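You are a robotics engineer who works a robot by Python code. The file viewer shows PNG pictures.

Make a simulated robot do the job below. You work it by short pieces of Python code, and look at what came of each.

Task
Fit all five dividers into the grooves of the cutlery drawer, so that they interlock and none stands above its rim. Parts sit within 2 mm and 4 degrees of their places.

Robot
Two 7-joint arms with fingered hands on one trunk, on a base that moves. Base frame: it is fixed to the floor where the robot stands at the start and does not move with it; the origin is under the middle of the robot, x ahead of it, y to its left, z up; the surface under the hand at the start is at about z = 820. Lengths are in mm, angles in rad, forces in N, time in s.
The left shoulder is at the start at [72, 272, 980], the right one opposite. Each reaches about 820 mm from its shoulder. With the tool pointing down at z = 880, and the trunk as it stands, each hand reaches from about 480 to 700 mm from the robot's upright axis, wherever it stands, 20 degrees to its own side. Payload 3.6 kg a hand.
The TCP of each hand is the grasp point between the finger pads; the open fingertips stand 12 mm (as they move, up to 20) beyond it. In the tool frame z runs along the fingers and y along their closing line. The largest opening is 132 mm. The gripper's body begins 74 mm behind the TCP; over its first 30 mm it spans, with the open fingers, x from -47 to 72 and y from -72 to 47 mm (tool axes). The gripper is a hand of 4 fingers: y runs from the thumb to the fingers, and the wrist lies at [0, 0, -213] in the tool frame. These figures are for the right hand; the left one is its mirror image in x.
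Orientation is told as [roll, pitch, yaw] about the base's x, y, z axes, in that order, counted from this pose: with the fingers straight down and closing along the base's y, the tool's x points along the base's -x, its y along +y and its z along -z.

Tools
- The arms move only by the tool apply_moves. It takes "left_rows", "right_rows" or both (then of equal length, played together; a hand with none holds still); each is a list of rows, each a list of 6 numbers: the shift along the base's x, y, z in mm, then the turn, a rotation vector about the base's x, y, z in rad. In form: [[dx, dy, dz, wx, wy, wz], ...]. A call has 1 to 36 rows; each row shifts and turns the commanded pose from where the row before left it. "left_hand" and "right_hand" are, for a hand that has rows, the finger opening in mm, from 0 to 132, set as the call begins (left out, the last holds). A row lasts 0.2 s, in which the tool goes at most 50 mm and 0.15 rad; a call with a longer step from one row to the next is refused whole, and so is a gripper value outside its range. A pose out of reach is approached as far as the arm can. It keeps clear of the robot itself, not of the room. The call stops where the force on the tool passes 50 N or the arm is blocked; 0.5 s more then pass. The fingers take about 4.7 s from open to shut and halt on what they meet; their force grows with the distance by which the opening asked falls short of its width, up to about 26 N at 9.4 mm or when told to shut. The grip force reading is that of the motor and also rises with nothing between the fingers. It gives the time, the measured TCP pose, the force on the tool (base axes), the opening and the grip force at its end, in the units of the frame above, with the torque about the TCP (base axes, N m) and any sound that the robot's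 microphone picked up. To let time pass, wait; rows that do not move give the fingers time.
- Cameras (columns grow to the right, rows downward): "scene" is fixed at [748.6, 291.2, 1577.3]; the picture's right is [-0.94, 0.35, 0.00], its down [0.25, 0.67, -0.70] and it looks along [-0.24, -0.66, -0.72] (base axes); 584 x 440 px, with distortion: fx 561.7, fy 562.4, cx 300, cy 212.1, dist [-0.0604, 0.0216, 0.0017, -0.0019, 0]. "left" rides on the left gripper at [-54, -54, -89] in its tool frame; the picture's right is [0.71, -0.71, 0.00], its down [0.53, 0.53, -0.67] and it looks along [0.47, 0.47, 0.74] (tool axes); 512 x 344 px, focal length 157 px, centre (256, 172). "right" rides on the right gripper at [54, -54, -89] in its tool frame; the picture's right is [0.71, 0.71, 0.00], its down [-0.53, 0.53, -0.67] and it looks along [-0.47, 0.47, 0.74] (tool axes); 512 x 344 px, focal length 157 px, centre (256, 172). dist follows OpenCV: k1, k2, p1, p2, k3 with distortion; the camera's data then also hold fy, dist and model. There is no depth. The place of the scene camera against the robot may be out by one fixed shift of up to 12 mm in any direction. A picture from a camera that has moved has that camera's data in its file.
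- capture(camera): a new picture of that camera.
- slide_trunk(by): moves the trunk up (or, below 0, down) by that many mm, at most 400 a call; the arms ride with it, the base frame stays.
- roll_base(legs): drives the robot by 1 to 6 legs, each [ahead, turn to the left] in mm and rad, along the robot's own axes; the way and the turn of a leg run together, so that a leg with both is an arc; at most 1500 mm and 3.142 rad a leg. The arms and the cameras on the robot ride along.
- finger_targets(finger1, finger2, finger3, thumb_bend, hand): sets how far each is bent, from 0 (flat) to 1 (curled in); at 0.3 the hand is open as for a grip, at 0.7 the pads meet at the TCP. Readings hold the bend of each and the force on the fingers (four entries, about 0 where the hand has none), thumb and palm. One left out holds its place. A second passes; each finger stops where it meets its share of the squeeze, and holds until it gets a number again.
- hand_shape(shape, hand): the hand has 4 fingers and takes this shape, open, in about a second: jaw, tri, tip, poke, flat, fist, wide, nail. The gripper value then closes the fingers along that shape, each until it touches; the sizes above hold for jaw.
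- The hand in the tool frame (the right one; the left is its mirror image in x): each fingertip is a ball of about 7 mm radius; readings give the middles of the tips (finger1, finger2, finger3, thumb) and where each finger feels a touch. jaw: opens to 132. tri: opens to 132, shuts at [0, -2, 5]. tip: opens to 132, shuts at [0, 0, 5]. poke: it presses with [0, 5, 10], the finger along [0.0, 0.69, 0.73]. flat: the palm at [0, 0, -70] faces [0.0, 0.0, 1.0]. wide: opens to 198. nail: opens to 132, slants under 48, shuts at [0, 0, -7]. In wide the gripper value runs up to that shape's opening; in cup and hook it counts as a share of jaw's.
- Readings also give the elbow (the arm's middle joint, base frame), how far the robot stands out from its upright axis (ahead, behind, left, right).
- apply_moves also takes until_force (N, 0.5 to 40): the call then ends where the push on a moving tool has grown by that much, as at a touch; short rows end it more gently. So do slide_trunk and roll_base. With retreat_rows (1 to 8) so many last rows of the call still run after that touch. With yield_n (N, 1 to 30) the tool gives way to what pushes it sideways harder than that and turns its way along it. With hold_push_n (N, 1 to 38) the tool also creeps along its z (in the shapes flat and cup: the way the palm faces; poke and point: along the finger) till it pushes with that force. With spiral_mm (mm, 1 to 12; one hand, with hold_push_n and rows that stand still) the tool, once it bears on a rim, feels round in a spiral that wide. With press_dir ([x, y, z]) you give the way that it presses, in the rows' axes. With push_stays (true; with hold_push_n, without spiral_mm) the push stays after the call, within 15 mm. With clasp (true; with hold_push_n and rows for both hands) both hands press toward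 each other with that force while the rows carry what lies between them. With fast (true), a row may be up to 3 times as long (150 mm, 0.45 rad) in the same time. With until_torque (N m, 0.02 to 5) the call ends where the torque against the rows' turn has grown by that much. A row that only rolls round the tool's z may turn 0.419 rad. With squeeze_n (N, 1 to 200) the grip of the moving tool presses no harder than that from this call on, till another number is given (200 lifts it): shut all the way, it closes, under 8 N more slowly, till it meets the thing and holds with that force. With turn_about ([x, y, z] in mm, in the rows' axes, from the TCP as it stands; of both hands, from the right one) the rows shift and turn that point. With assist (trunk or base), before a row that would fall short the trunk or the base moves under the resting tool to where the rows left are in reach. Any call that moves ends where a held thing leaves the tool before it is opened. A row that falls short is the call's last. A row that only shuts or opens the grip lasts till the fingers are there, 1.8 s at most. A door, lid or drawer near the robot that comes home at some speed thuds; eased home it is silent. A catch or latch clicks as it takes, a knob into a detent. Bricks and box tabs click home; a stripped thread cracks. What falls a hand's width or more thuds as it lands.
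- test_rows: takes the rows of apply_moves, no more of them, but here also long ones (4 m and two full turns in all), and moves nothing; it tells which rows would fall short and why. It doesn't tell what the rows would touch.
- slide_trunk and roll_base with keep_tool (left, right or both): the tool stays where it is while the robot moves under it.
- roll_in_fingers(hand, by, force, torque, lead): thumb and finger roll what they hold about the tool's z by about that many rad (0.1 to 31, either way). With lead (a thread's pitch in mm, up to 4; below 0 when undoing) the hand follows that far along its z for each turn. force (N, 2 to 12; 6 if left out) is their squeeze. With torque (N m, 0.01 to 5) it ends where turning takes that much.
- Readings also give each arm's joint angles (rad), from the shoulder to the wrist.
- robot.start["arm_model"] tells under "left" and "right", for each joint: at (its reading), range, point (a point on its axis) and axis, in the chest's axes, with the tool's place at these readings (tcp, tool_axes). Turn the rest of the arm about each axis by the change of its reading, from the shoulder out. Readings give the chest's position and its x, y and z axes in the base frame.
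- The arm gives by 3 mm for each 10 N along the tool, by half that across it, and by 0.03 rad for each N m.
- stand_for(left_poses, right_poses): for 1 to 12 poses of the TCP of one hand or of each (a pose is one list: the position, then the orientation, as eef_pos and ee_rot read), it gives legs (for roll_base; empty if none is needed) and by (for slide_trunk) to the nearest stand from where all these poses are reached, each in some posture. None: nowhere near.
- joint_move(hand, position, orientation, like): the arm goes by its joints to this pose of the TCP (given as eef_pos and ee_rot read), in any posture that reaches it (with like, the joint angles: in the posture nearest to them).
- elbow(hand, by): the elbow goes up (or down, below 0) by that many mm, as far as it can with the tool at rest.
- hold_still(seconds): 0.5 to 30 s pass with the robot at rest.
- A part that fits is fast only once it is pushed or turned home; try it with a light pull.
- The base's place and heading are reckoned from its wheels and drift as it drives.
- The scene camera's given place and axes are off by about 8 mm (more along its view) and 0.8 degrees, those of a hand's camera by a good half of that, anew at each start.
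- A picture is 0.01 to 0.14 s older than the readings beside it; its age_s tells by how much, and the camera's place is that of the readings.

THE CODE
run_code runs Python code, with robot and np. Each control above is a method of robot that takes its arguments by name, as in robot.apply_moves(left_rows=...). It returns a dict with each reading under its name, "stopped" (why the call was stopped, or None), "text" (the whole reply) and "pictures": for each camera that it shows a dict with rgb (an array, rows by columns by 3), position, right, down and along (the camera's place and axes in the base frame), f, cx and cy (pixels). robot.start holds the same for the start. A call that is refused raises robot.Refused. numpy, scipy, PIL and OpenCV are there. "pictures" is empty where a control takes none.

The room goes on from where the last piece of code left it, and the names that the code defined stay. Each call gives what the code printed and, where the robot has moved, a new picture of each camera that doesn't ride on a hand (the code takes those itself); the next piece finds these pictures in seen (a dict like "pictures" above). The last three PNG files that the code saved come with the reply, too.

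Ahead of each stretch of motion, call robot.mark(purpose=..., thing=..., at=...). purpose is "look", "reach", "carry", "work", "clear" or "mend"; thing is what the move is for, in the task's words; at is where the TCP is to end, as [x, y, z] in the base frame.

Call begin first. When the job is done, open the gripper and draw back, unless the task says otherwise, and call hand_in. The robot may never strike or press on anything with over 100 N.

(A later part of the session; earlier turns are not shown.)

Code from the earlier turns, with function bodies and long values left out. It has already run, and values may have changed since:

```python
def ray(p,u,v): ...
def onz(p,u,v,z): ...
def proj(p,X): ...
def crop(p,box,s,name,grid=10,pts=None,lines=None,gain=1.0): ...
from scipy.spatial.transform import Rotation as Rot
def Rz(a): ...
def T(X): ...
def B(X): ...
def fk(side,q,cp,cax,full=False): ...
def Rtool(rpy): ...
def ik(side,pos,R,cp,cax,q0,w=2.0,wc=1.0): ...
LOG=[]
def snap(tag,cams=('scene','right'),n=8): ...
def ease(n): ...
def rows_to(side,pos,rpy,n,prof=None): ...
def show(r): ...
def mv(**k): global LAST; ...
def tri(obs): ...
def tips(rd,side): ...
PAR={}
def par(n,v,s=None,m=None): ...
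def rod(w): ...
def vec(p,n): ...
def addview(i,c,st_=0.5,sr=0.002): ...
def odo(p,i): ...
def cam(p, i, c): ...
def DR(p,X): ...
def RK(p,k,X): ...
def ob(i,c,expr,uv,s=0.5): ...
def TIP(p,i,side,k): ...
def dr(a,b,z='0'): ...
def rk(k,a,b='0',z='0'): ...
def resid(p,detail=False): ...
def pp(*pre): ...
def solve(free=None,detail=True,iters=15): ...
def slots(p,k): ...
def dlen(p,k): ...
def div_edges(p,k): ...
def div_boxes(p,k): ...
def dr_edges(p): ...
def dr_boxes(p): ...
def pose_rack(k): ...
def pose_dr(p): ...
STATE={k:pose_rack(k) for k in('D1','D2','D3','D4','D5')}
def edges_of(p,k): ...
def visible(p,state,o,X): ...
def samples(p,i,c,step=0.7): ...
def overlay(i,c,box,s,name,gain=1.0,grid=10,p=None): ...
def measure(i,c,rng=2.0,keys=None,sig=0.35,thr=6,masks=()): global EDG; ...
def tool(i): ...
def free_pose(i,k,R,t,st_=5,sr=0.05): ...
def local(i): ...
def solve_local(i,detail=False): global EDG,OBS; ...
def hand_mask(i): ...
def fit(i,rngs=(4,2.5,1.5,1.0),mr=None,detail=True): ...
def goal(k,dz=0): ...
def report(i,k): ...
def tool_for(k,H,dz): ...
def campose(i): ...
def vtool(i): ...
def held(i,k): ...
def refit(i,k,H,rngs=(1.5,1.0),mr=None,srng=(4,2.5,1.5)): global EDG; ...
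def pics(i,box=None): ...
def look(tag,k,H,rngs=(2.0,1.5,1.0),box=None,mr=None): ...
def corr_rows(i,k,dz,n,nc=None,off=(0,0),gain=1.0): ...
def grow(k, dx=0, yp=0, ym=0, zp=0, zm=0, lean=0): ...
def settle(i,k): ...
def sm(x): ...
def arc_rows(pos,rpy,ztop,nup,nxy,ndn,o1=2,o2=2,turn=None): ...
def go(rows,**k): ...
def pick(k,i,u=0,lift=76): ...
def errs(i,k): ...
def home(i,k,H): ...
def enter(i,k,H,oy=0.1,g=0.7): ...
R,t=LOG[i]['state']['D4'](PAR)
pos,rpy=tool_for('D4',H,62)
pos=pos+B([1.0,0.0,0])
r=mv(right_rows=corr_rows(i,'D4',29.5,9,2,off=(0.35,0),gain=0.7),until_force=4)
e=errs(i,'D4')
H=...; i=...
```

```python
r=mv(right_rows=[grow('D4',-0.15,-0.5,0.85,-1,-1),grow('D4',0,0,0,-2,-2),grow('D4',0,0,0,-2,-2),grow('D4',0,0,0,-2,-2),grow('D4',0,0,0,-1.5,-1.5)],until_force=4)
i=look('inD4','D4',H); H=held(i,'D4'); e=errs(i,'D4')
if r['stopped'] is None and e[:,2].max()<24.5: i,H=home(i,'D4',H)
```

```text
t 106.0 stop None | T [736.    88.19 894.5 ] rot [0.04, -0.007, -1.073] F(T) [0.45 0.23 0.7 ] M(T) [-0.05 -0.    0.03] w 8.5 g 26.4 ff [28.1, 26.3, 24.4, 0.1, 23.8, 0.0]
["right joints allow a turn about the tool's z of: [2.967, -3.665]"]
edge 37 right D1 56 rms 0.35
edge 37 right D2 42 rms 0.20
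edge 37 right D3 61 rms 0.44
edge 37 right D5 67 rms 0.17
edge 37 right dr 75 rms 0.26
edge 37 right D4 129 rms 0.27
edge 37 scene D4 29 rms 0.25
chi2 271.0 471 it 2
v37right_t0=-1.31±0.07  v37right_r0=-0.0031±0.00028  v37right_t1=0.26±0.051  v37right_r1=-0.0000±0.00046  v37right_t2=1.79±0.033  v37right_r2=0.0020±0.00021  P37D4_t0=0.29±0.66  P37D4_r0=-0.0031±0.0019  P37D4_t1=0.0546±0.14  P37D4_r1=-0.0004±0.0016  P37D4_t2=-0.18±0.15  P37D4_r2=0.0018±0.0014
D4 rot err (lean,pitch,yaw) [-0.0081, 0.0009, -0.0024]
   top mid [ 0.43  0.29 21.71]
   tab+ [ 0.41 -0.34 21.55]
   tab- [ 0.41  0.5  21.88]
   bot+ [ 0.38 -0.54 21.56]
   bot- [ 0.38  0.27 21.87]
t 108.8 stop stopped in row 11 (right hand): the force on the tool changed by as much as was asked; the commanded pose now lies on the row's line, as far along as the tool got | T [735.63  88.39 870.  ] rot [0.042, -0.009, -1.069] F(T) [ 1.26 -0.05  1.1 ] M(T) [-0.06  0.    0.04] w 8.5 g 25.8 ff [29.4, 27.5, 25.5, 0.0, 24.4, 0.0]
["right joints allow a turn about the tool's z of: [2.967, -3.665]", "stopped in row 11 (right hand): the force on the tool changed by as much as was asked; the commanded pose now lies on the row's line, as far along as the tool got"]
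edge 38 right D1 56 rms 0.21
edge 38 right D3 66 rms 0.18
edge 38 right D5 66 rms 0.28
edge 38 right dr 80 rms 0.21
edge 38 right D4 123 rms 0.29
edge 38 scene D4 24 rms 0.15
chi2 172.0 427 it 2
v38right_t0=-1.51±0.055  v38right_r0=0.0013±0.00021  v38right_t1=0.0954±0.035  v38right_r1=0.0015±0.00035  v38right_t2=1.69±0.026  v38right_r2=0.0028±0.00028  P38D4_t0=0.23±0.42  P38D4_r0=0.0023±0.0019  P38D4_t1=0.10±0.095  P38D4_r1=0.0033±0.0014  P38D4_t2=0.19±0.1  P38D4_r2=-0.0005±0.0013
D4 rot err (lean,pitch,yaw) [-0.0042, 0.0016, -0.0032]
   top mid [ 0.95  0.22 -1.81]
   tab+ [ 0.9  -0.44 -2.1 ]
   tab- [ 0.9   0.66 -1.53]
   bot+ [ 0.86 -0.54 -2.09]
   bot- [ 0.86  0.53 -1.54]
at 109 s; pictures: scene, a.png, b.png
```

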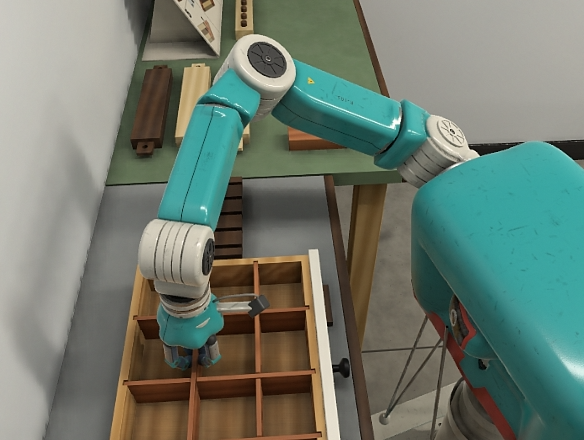

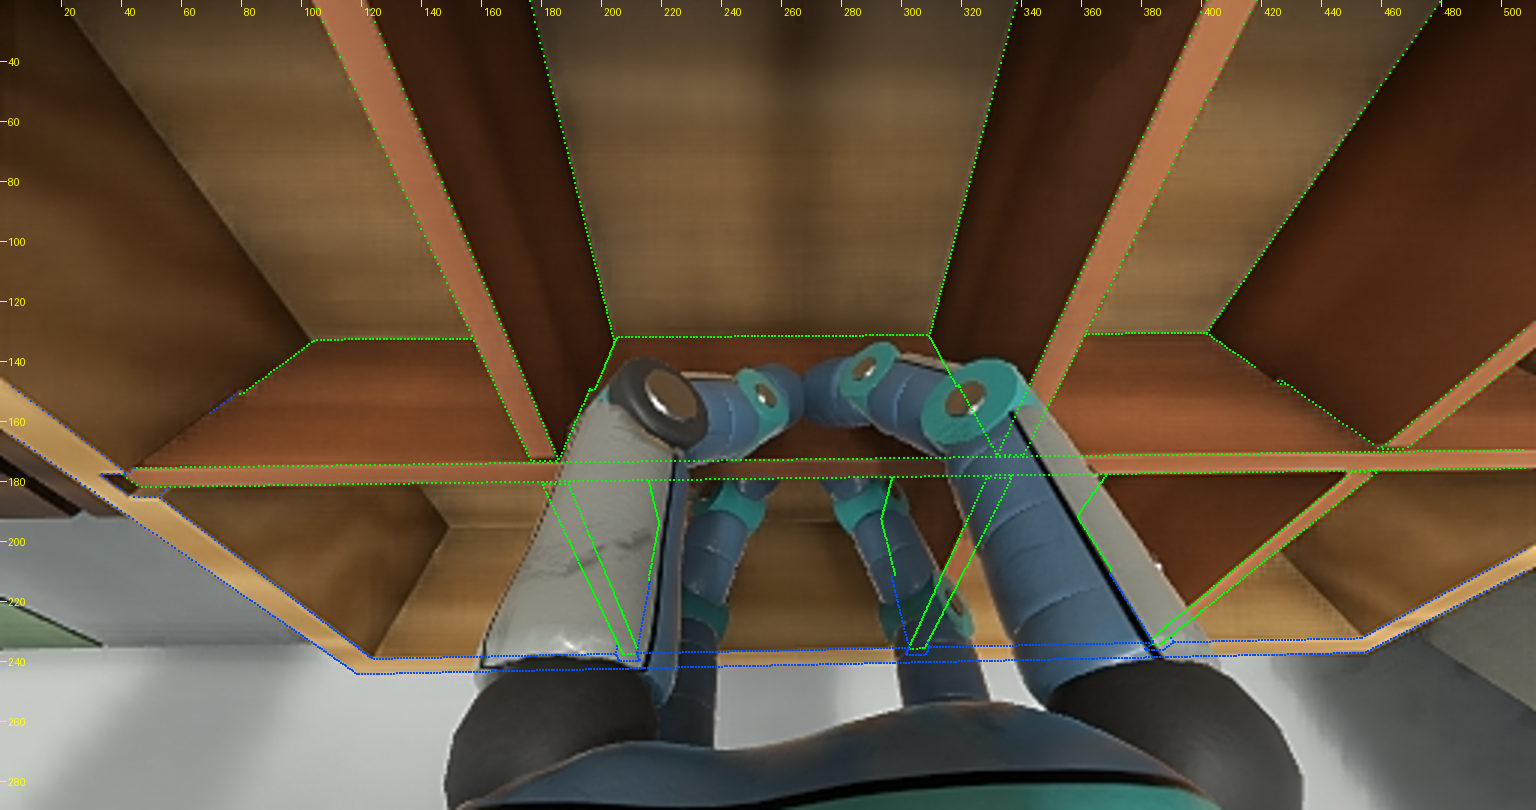

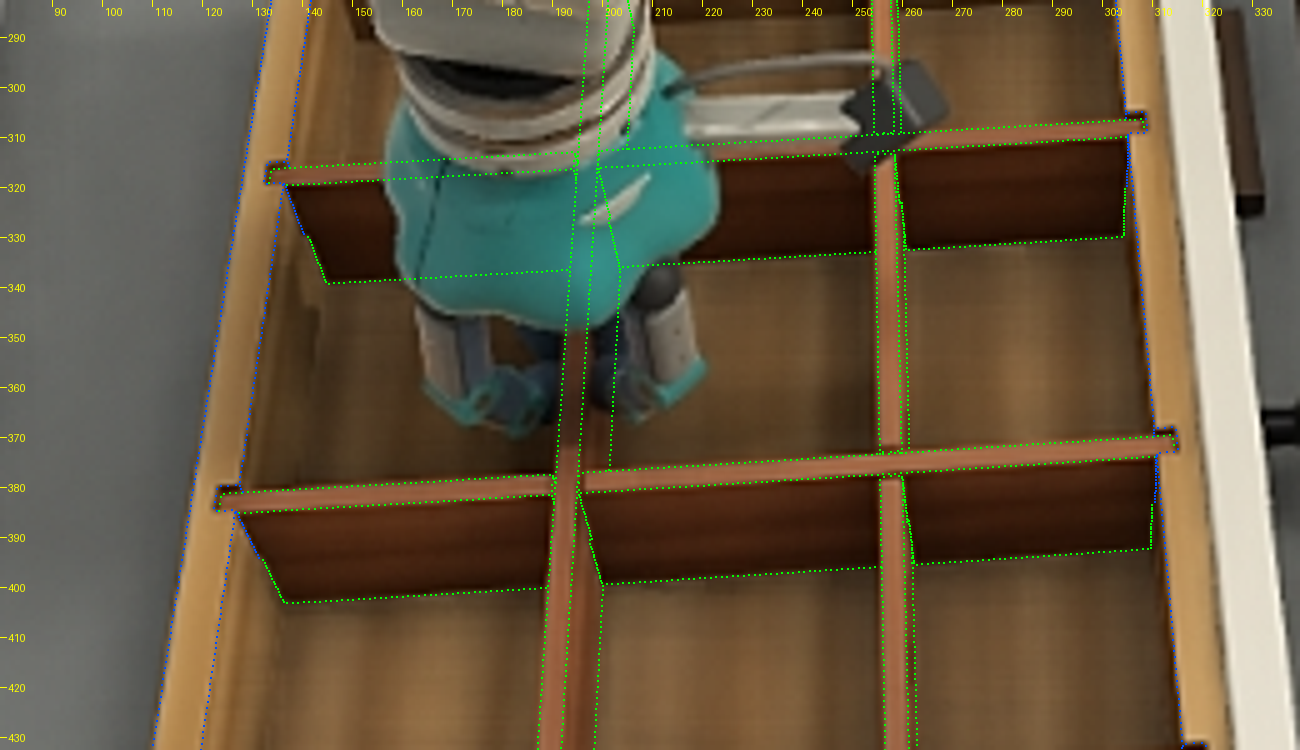

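```python
settle(i,'D4')
end=B([585,70,1020])
robot.mark(purpose='clear',thing='cutlery drawer with its dividers',at=[float(x) for x in end])
r=mv(right_rows=[[0]*6],right_hand=26)
rows=arc_rows(end,[0,0,-1.07],1020,12,11,1,7,1)
print(robot.test_rows(right_rows=rows)['text'])
r=go(rows[:5]); r=go(rows[5:],right_hand=100)
MO=[(122,58,215,270),(190,170,240,270),(295,180,338,270),(325,55,440,270),(90,250,440,344)]
i=look('end',None,None,mr=MO,box=(90,235,350,440))
crop(LOG[i]['right'],(60,10,460,250),4,'c.png',grid=20)
```

```text
t 110.0 stop None | T [736.68  88.38 869.5 ] rot [0.04, -0.009, -1.072] F(T) [-0.47  0.91 -0.3 ] M(T) [-0.03 -0.02  0.  ] w 28.3 g 0.1 ff [0.0, 0.1, 0.0, 0.0, 0.0, 0.0]
["right joints allow a turn about the tool's z of: [2.967, -3.665]"]
rows 16 max step 23.77261858022873 0.005580943661701264
every row is in reach
right fingertips at the last pose, as now bent (base frame): [[572.0, -78.0, 1015.0], [599.0, -84.0, 1015.0], [590.0, -112.0, 1015.0], [563.0, -104.0, 1015.0]]
t 111.5 stop None | T [736.54  88.13 927.1 ] rot [0.04, -0.007, -1.072] F(T) [0.38 0.11 0.2 ] M(T) [-0.01 -0.01  0.  ] w 28.3 g 0.0 ff [0.1, 0.0, 0.0, 0.0, 0.1, 0.0]
["right joints allow a turn about the tool's z of: [2.967, -3.665]"]
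t 114.0 stop None | T [ 584.24   68.91 1020.4 ] rot [0.002, -0.003, -1.07] F(T) [-0.23 -0.27 -0.2 ] M(T) [ 0.   -0.04  0.03] w 97.7 g 0.1 ff [0.0, 0.0, 0.0, 0.0, 0.0, 0.1]
["right joints allow a turn about the tool's z of: [2.443, -4.014]"]
edge 39 right D1 40 rms 0.26
edge 39 right D2 39 rms 0.19
edge 39 right D3 26 rms 0.25
edge 39 right D4 33 rms 0.22
edge 39 right dr 28 rms 0.15
chi2 56.3 172 it 0
v39right_t0=-0.70±0.26  v39right_r0=-0.0002±0.0014  v39right_t1=-0.38±0.4  v39right_r1=-0.0002±0.0012  v39right_t2=-1.08±0.38  v39right_r2=0.0017±0.00089
at 114 s; pictures: scene, a.png, b.png, c.png
```

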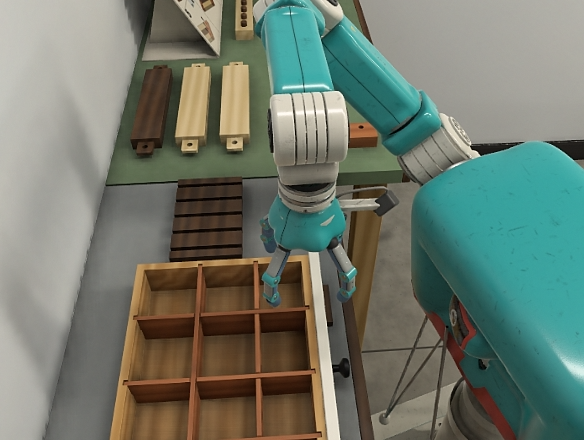

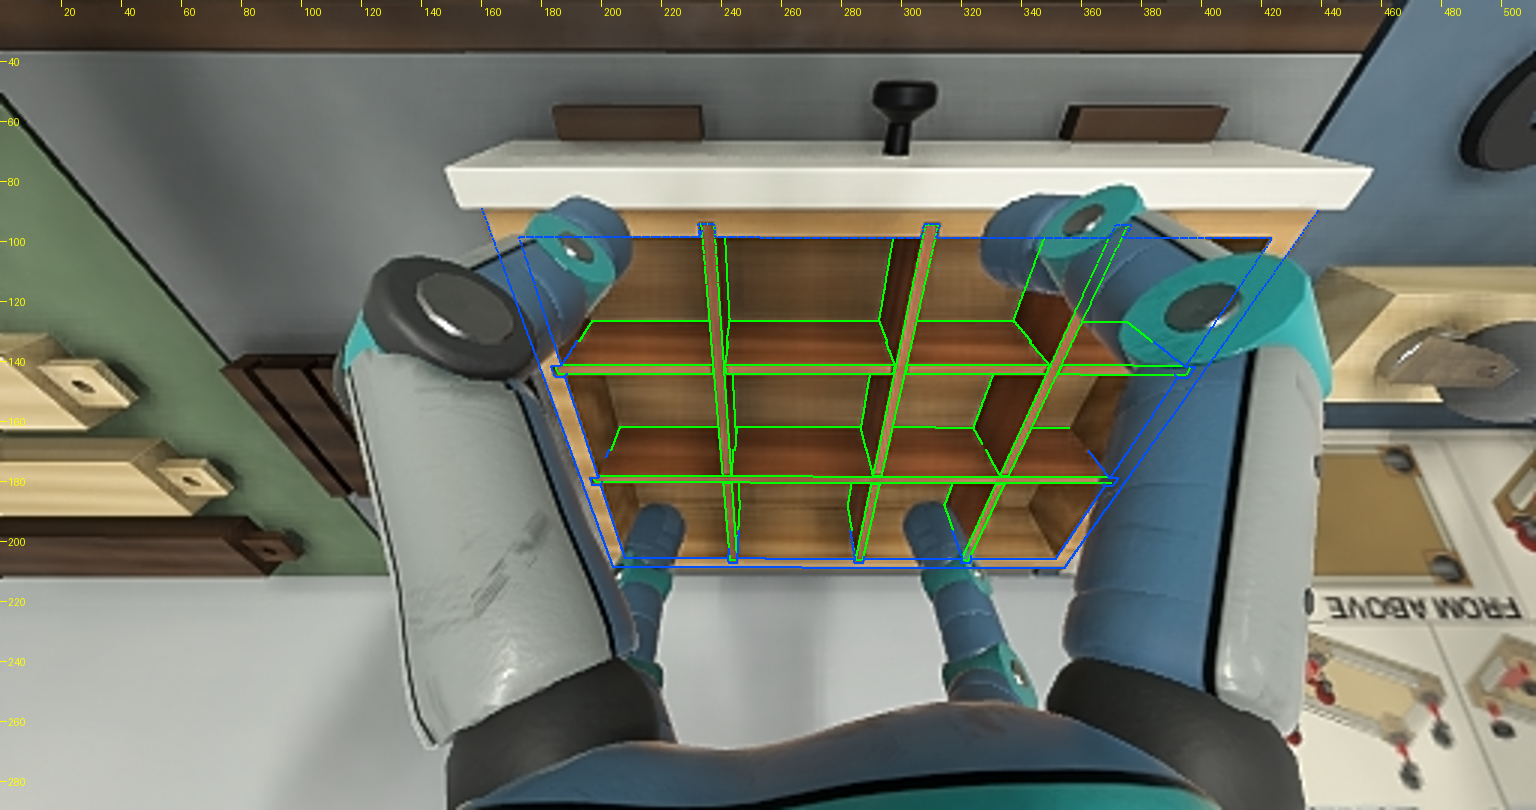

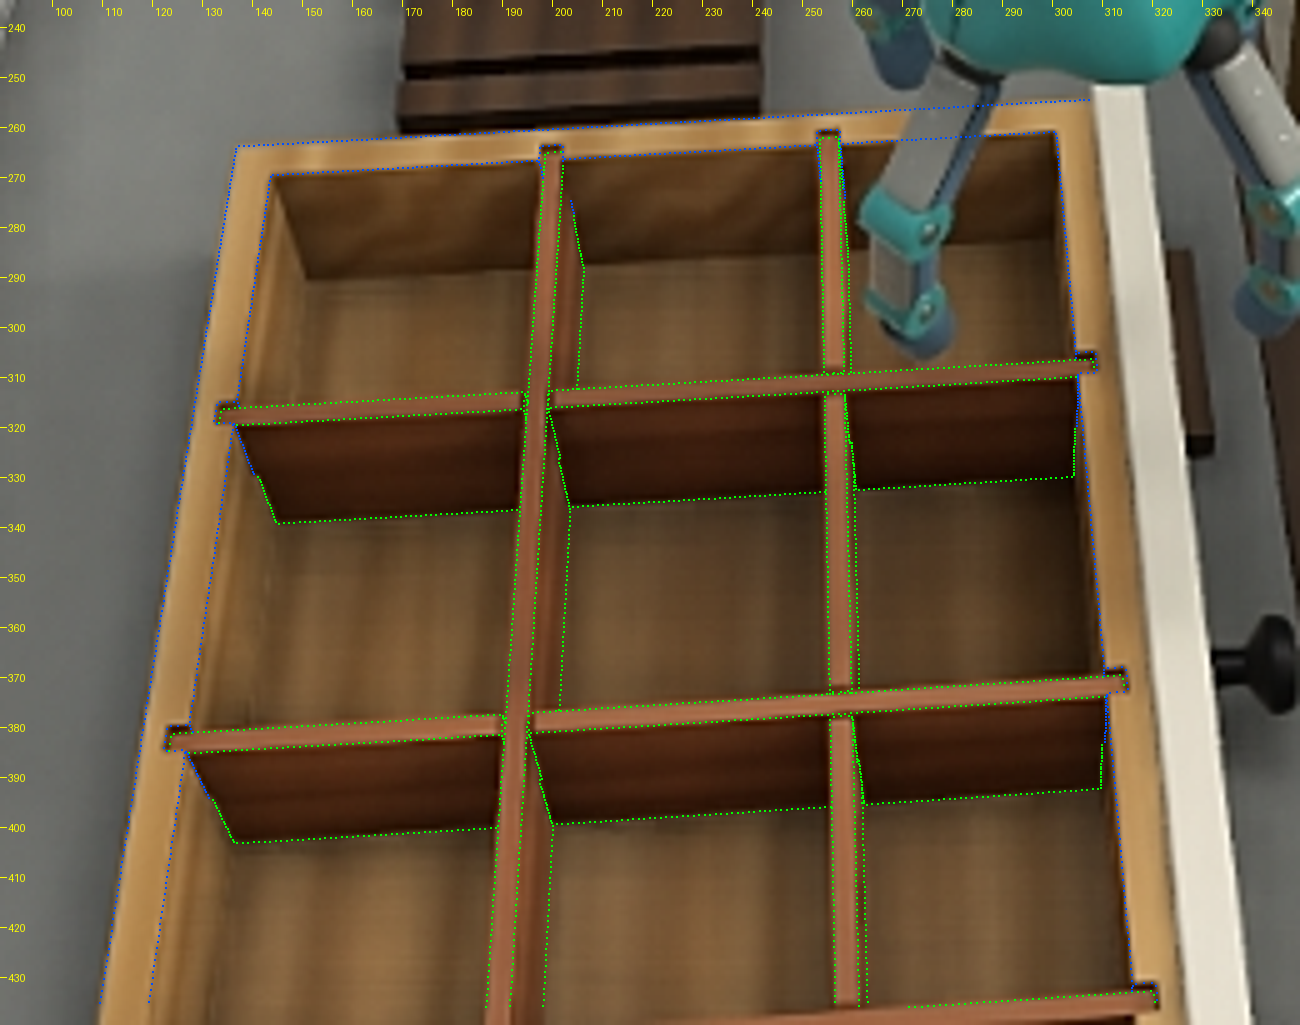

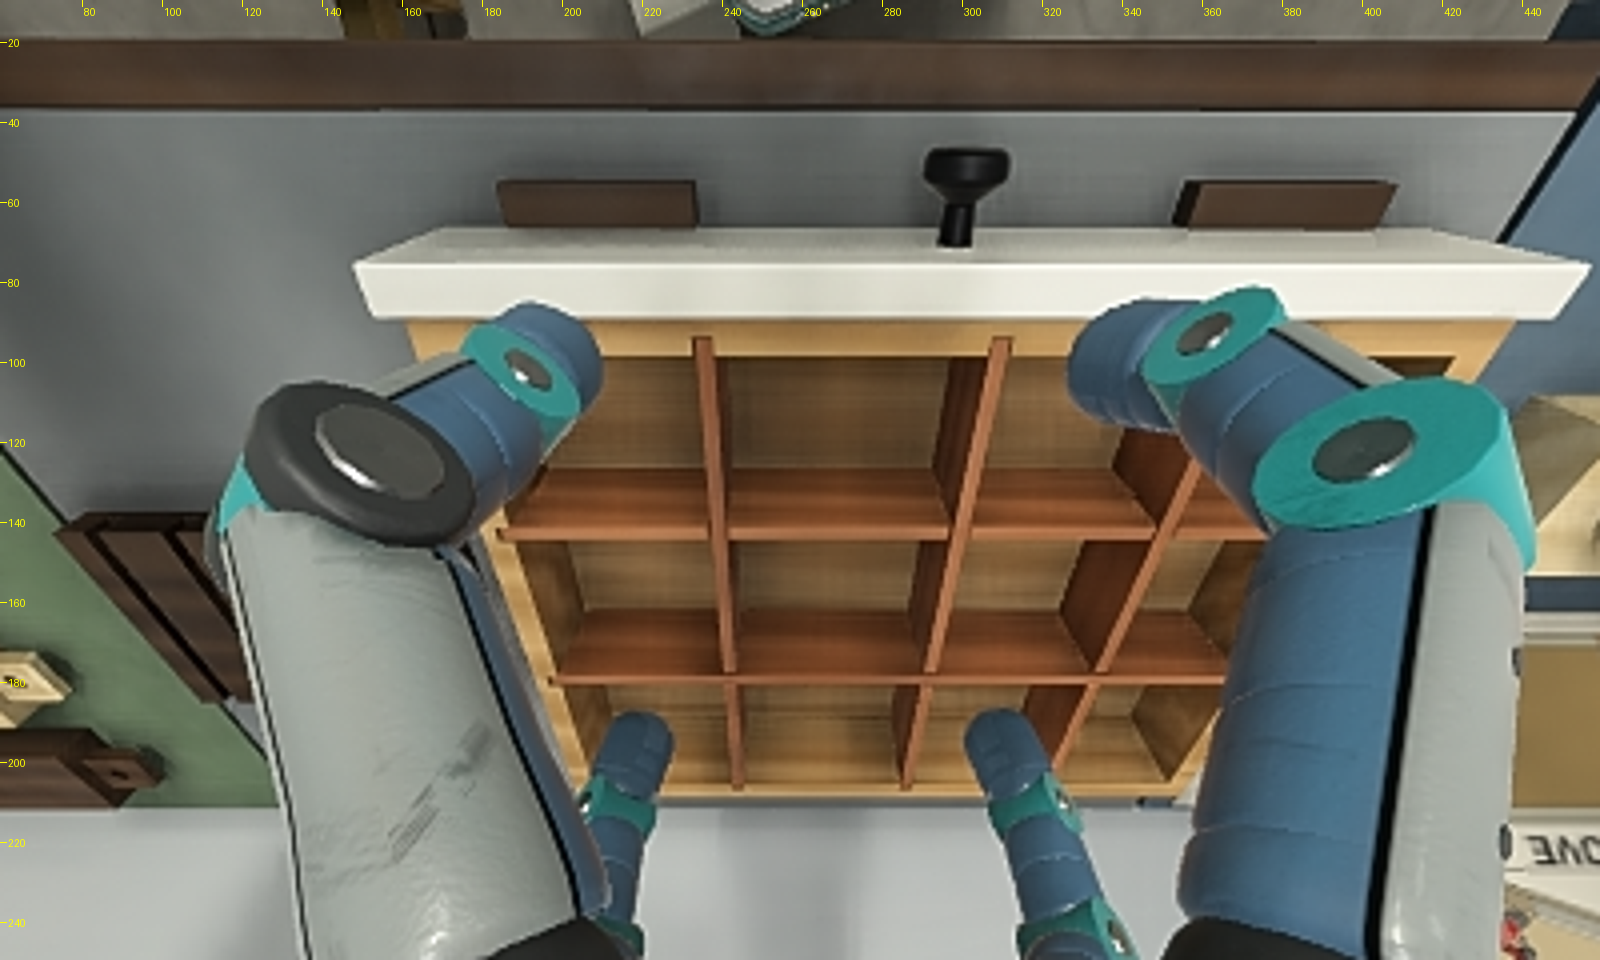

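```python
ks=['D2','D5','D1','D3','D4']
for k in ks: free_pose(i,k,*STATE[k](PAR),1.0,0.01)
MF=[(165,83,212,125),(110,103,186,260),(200,185,230,260),(298,185,345,260),(325,80,445,125),(370,120,445,180),(352,178,445,260)]
for rng in (1.5,1.0):
    measure(i,'right',rng,masks=MF); measure(i,'scene',rng,masks=[(259,200,295,307)]); solve_local(i)
for k in ks: print(k,errs(i,k).round(1).tolist())
```

```text
D2 [[-0.2, 0.0, -1.2], [-0.2, -0.0, -1.9]]
D5 [[-0.1, 0.0, -1.4], [-0.1, 0.5, -2.2]]
D1 [[0.2, 0.3, -2.0], [0.2, 0.6, -1.8]]
D3 [[0.1, -0.6, -1.9], [0.1, 0.1, -2.5]]
D4 [[0.4, 0.0, -1.3], [0.4, -0.1, -2.0]]
at 114 s; pictures: none, as the robot has not moved
```

Request:
hand_in()

```text
Handed in.
```

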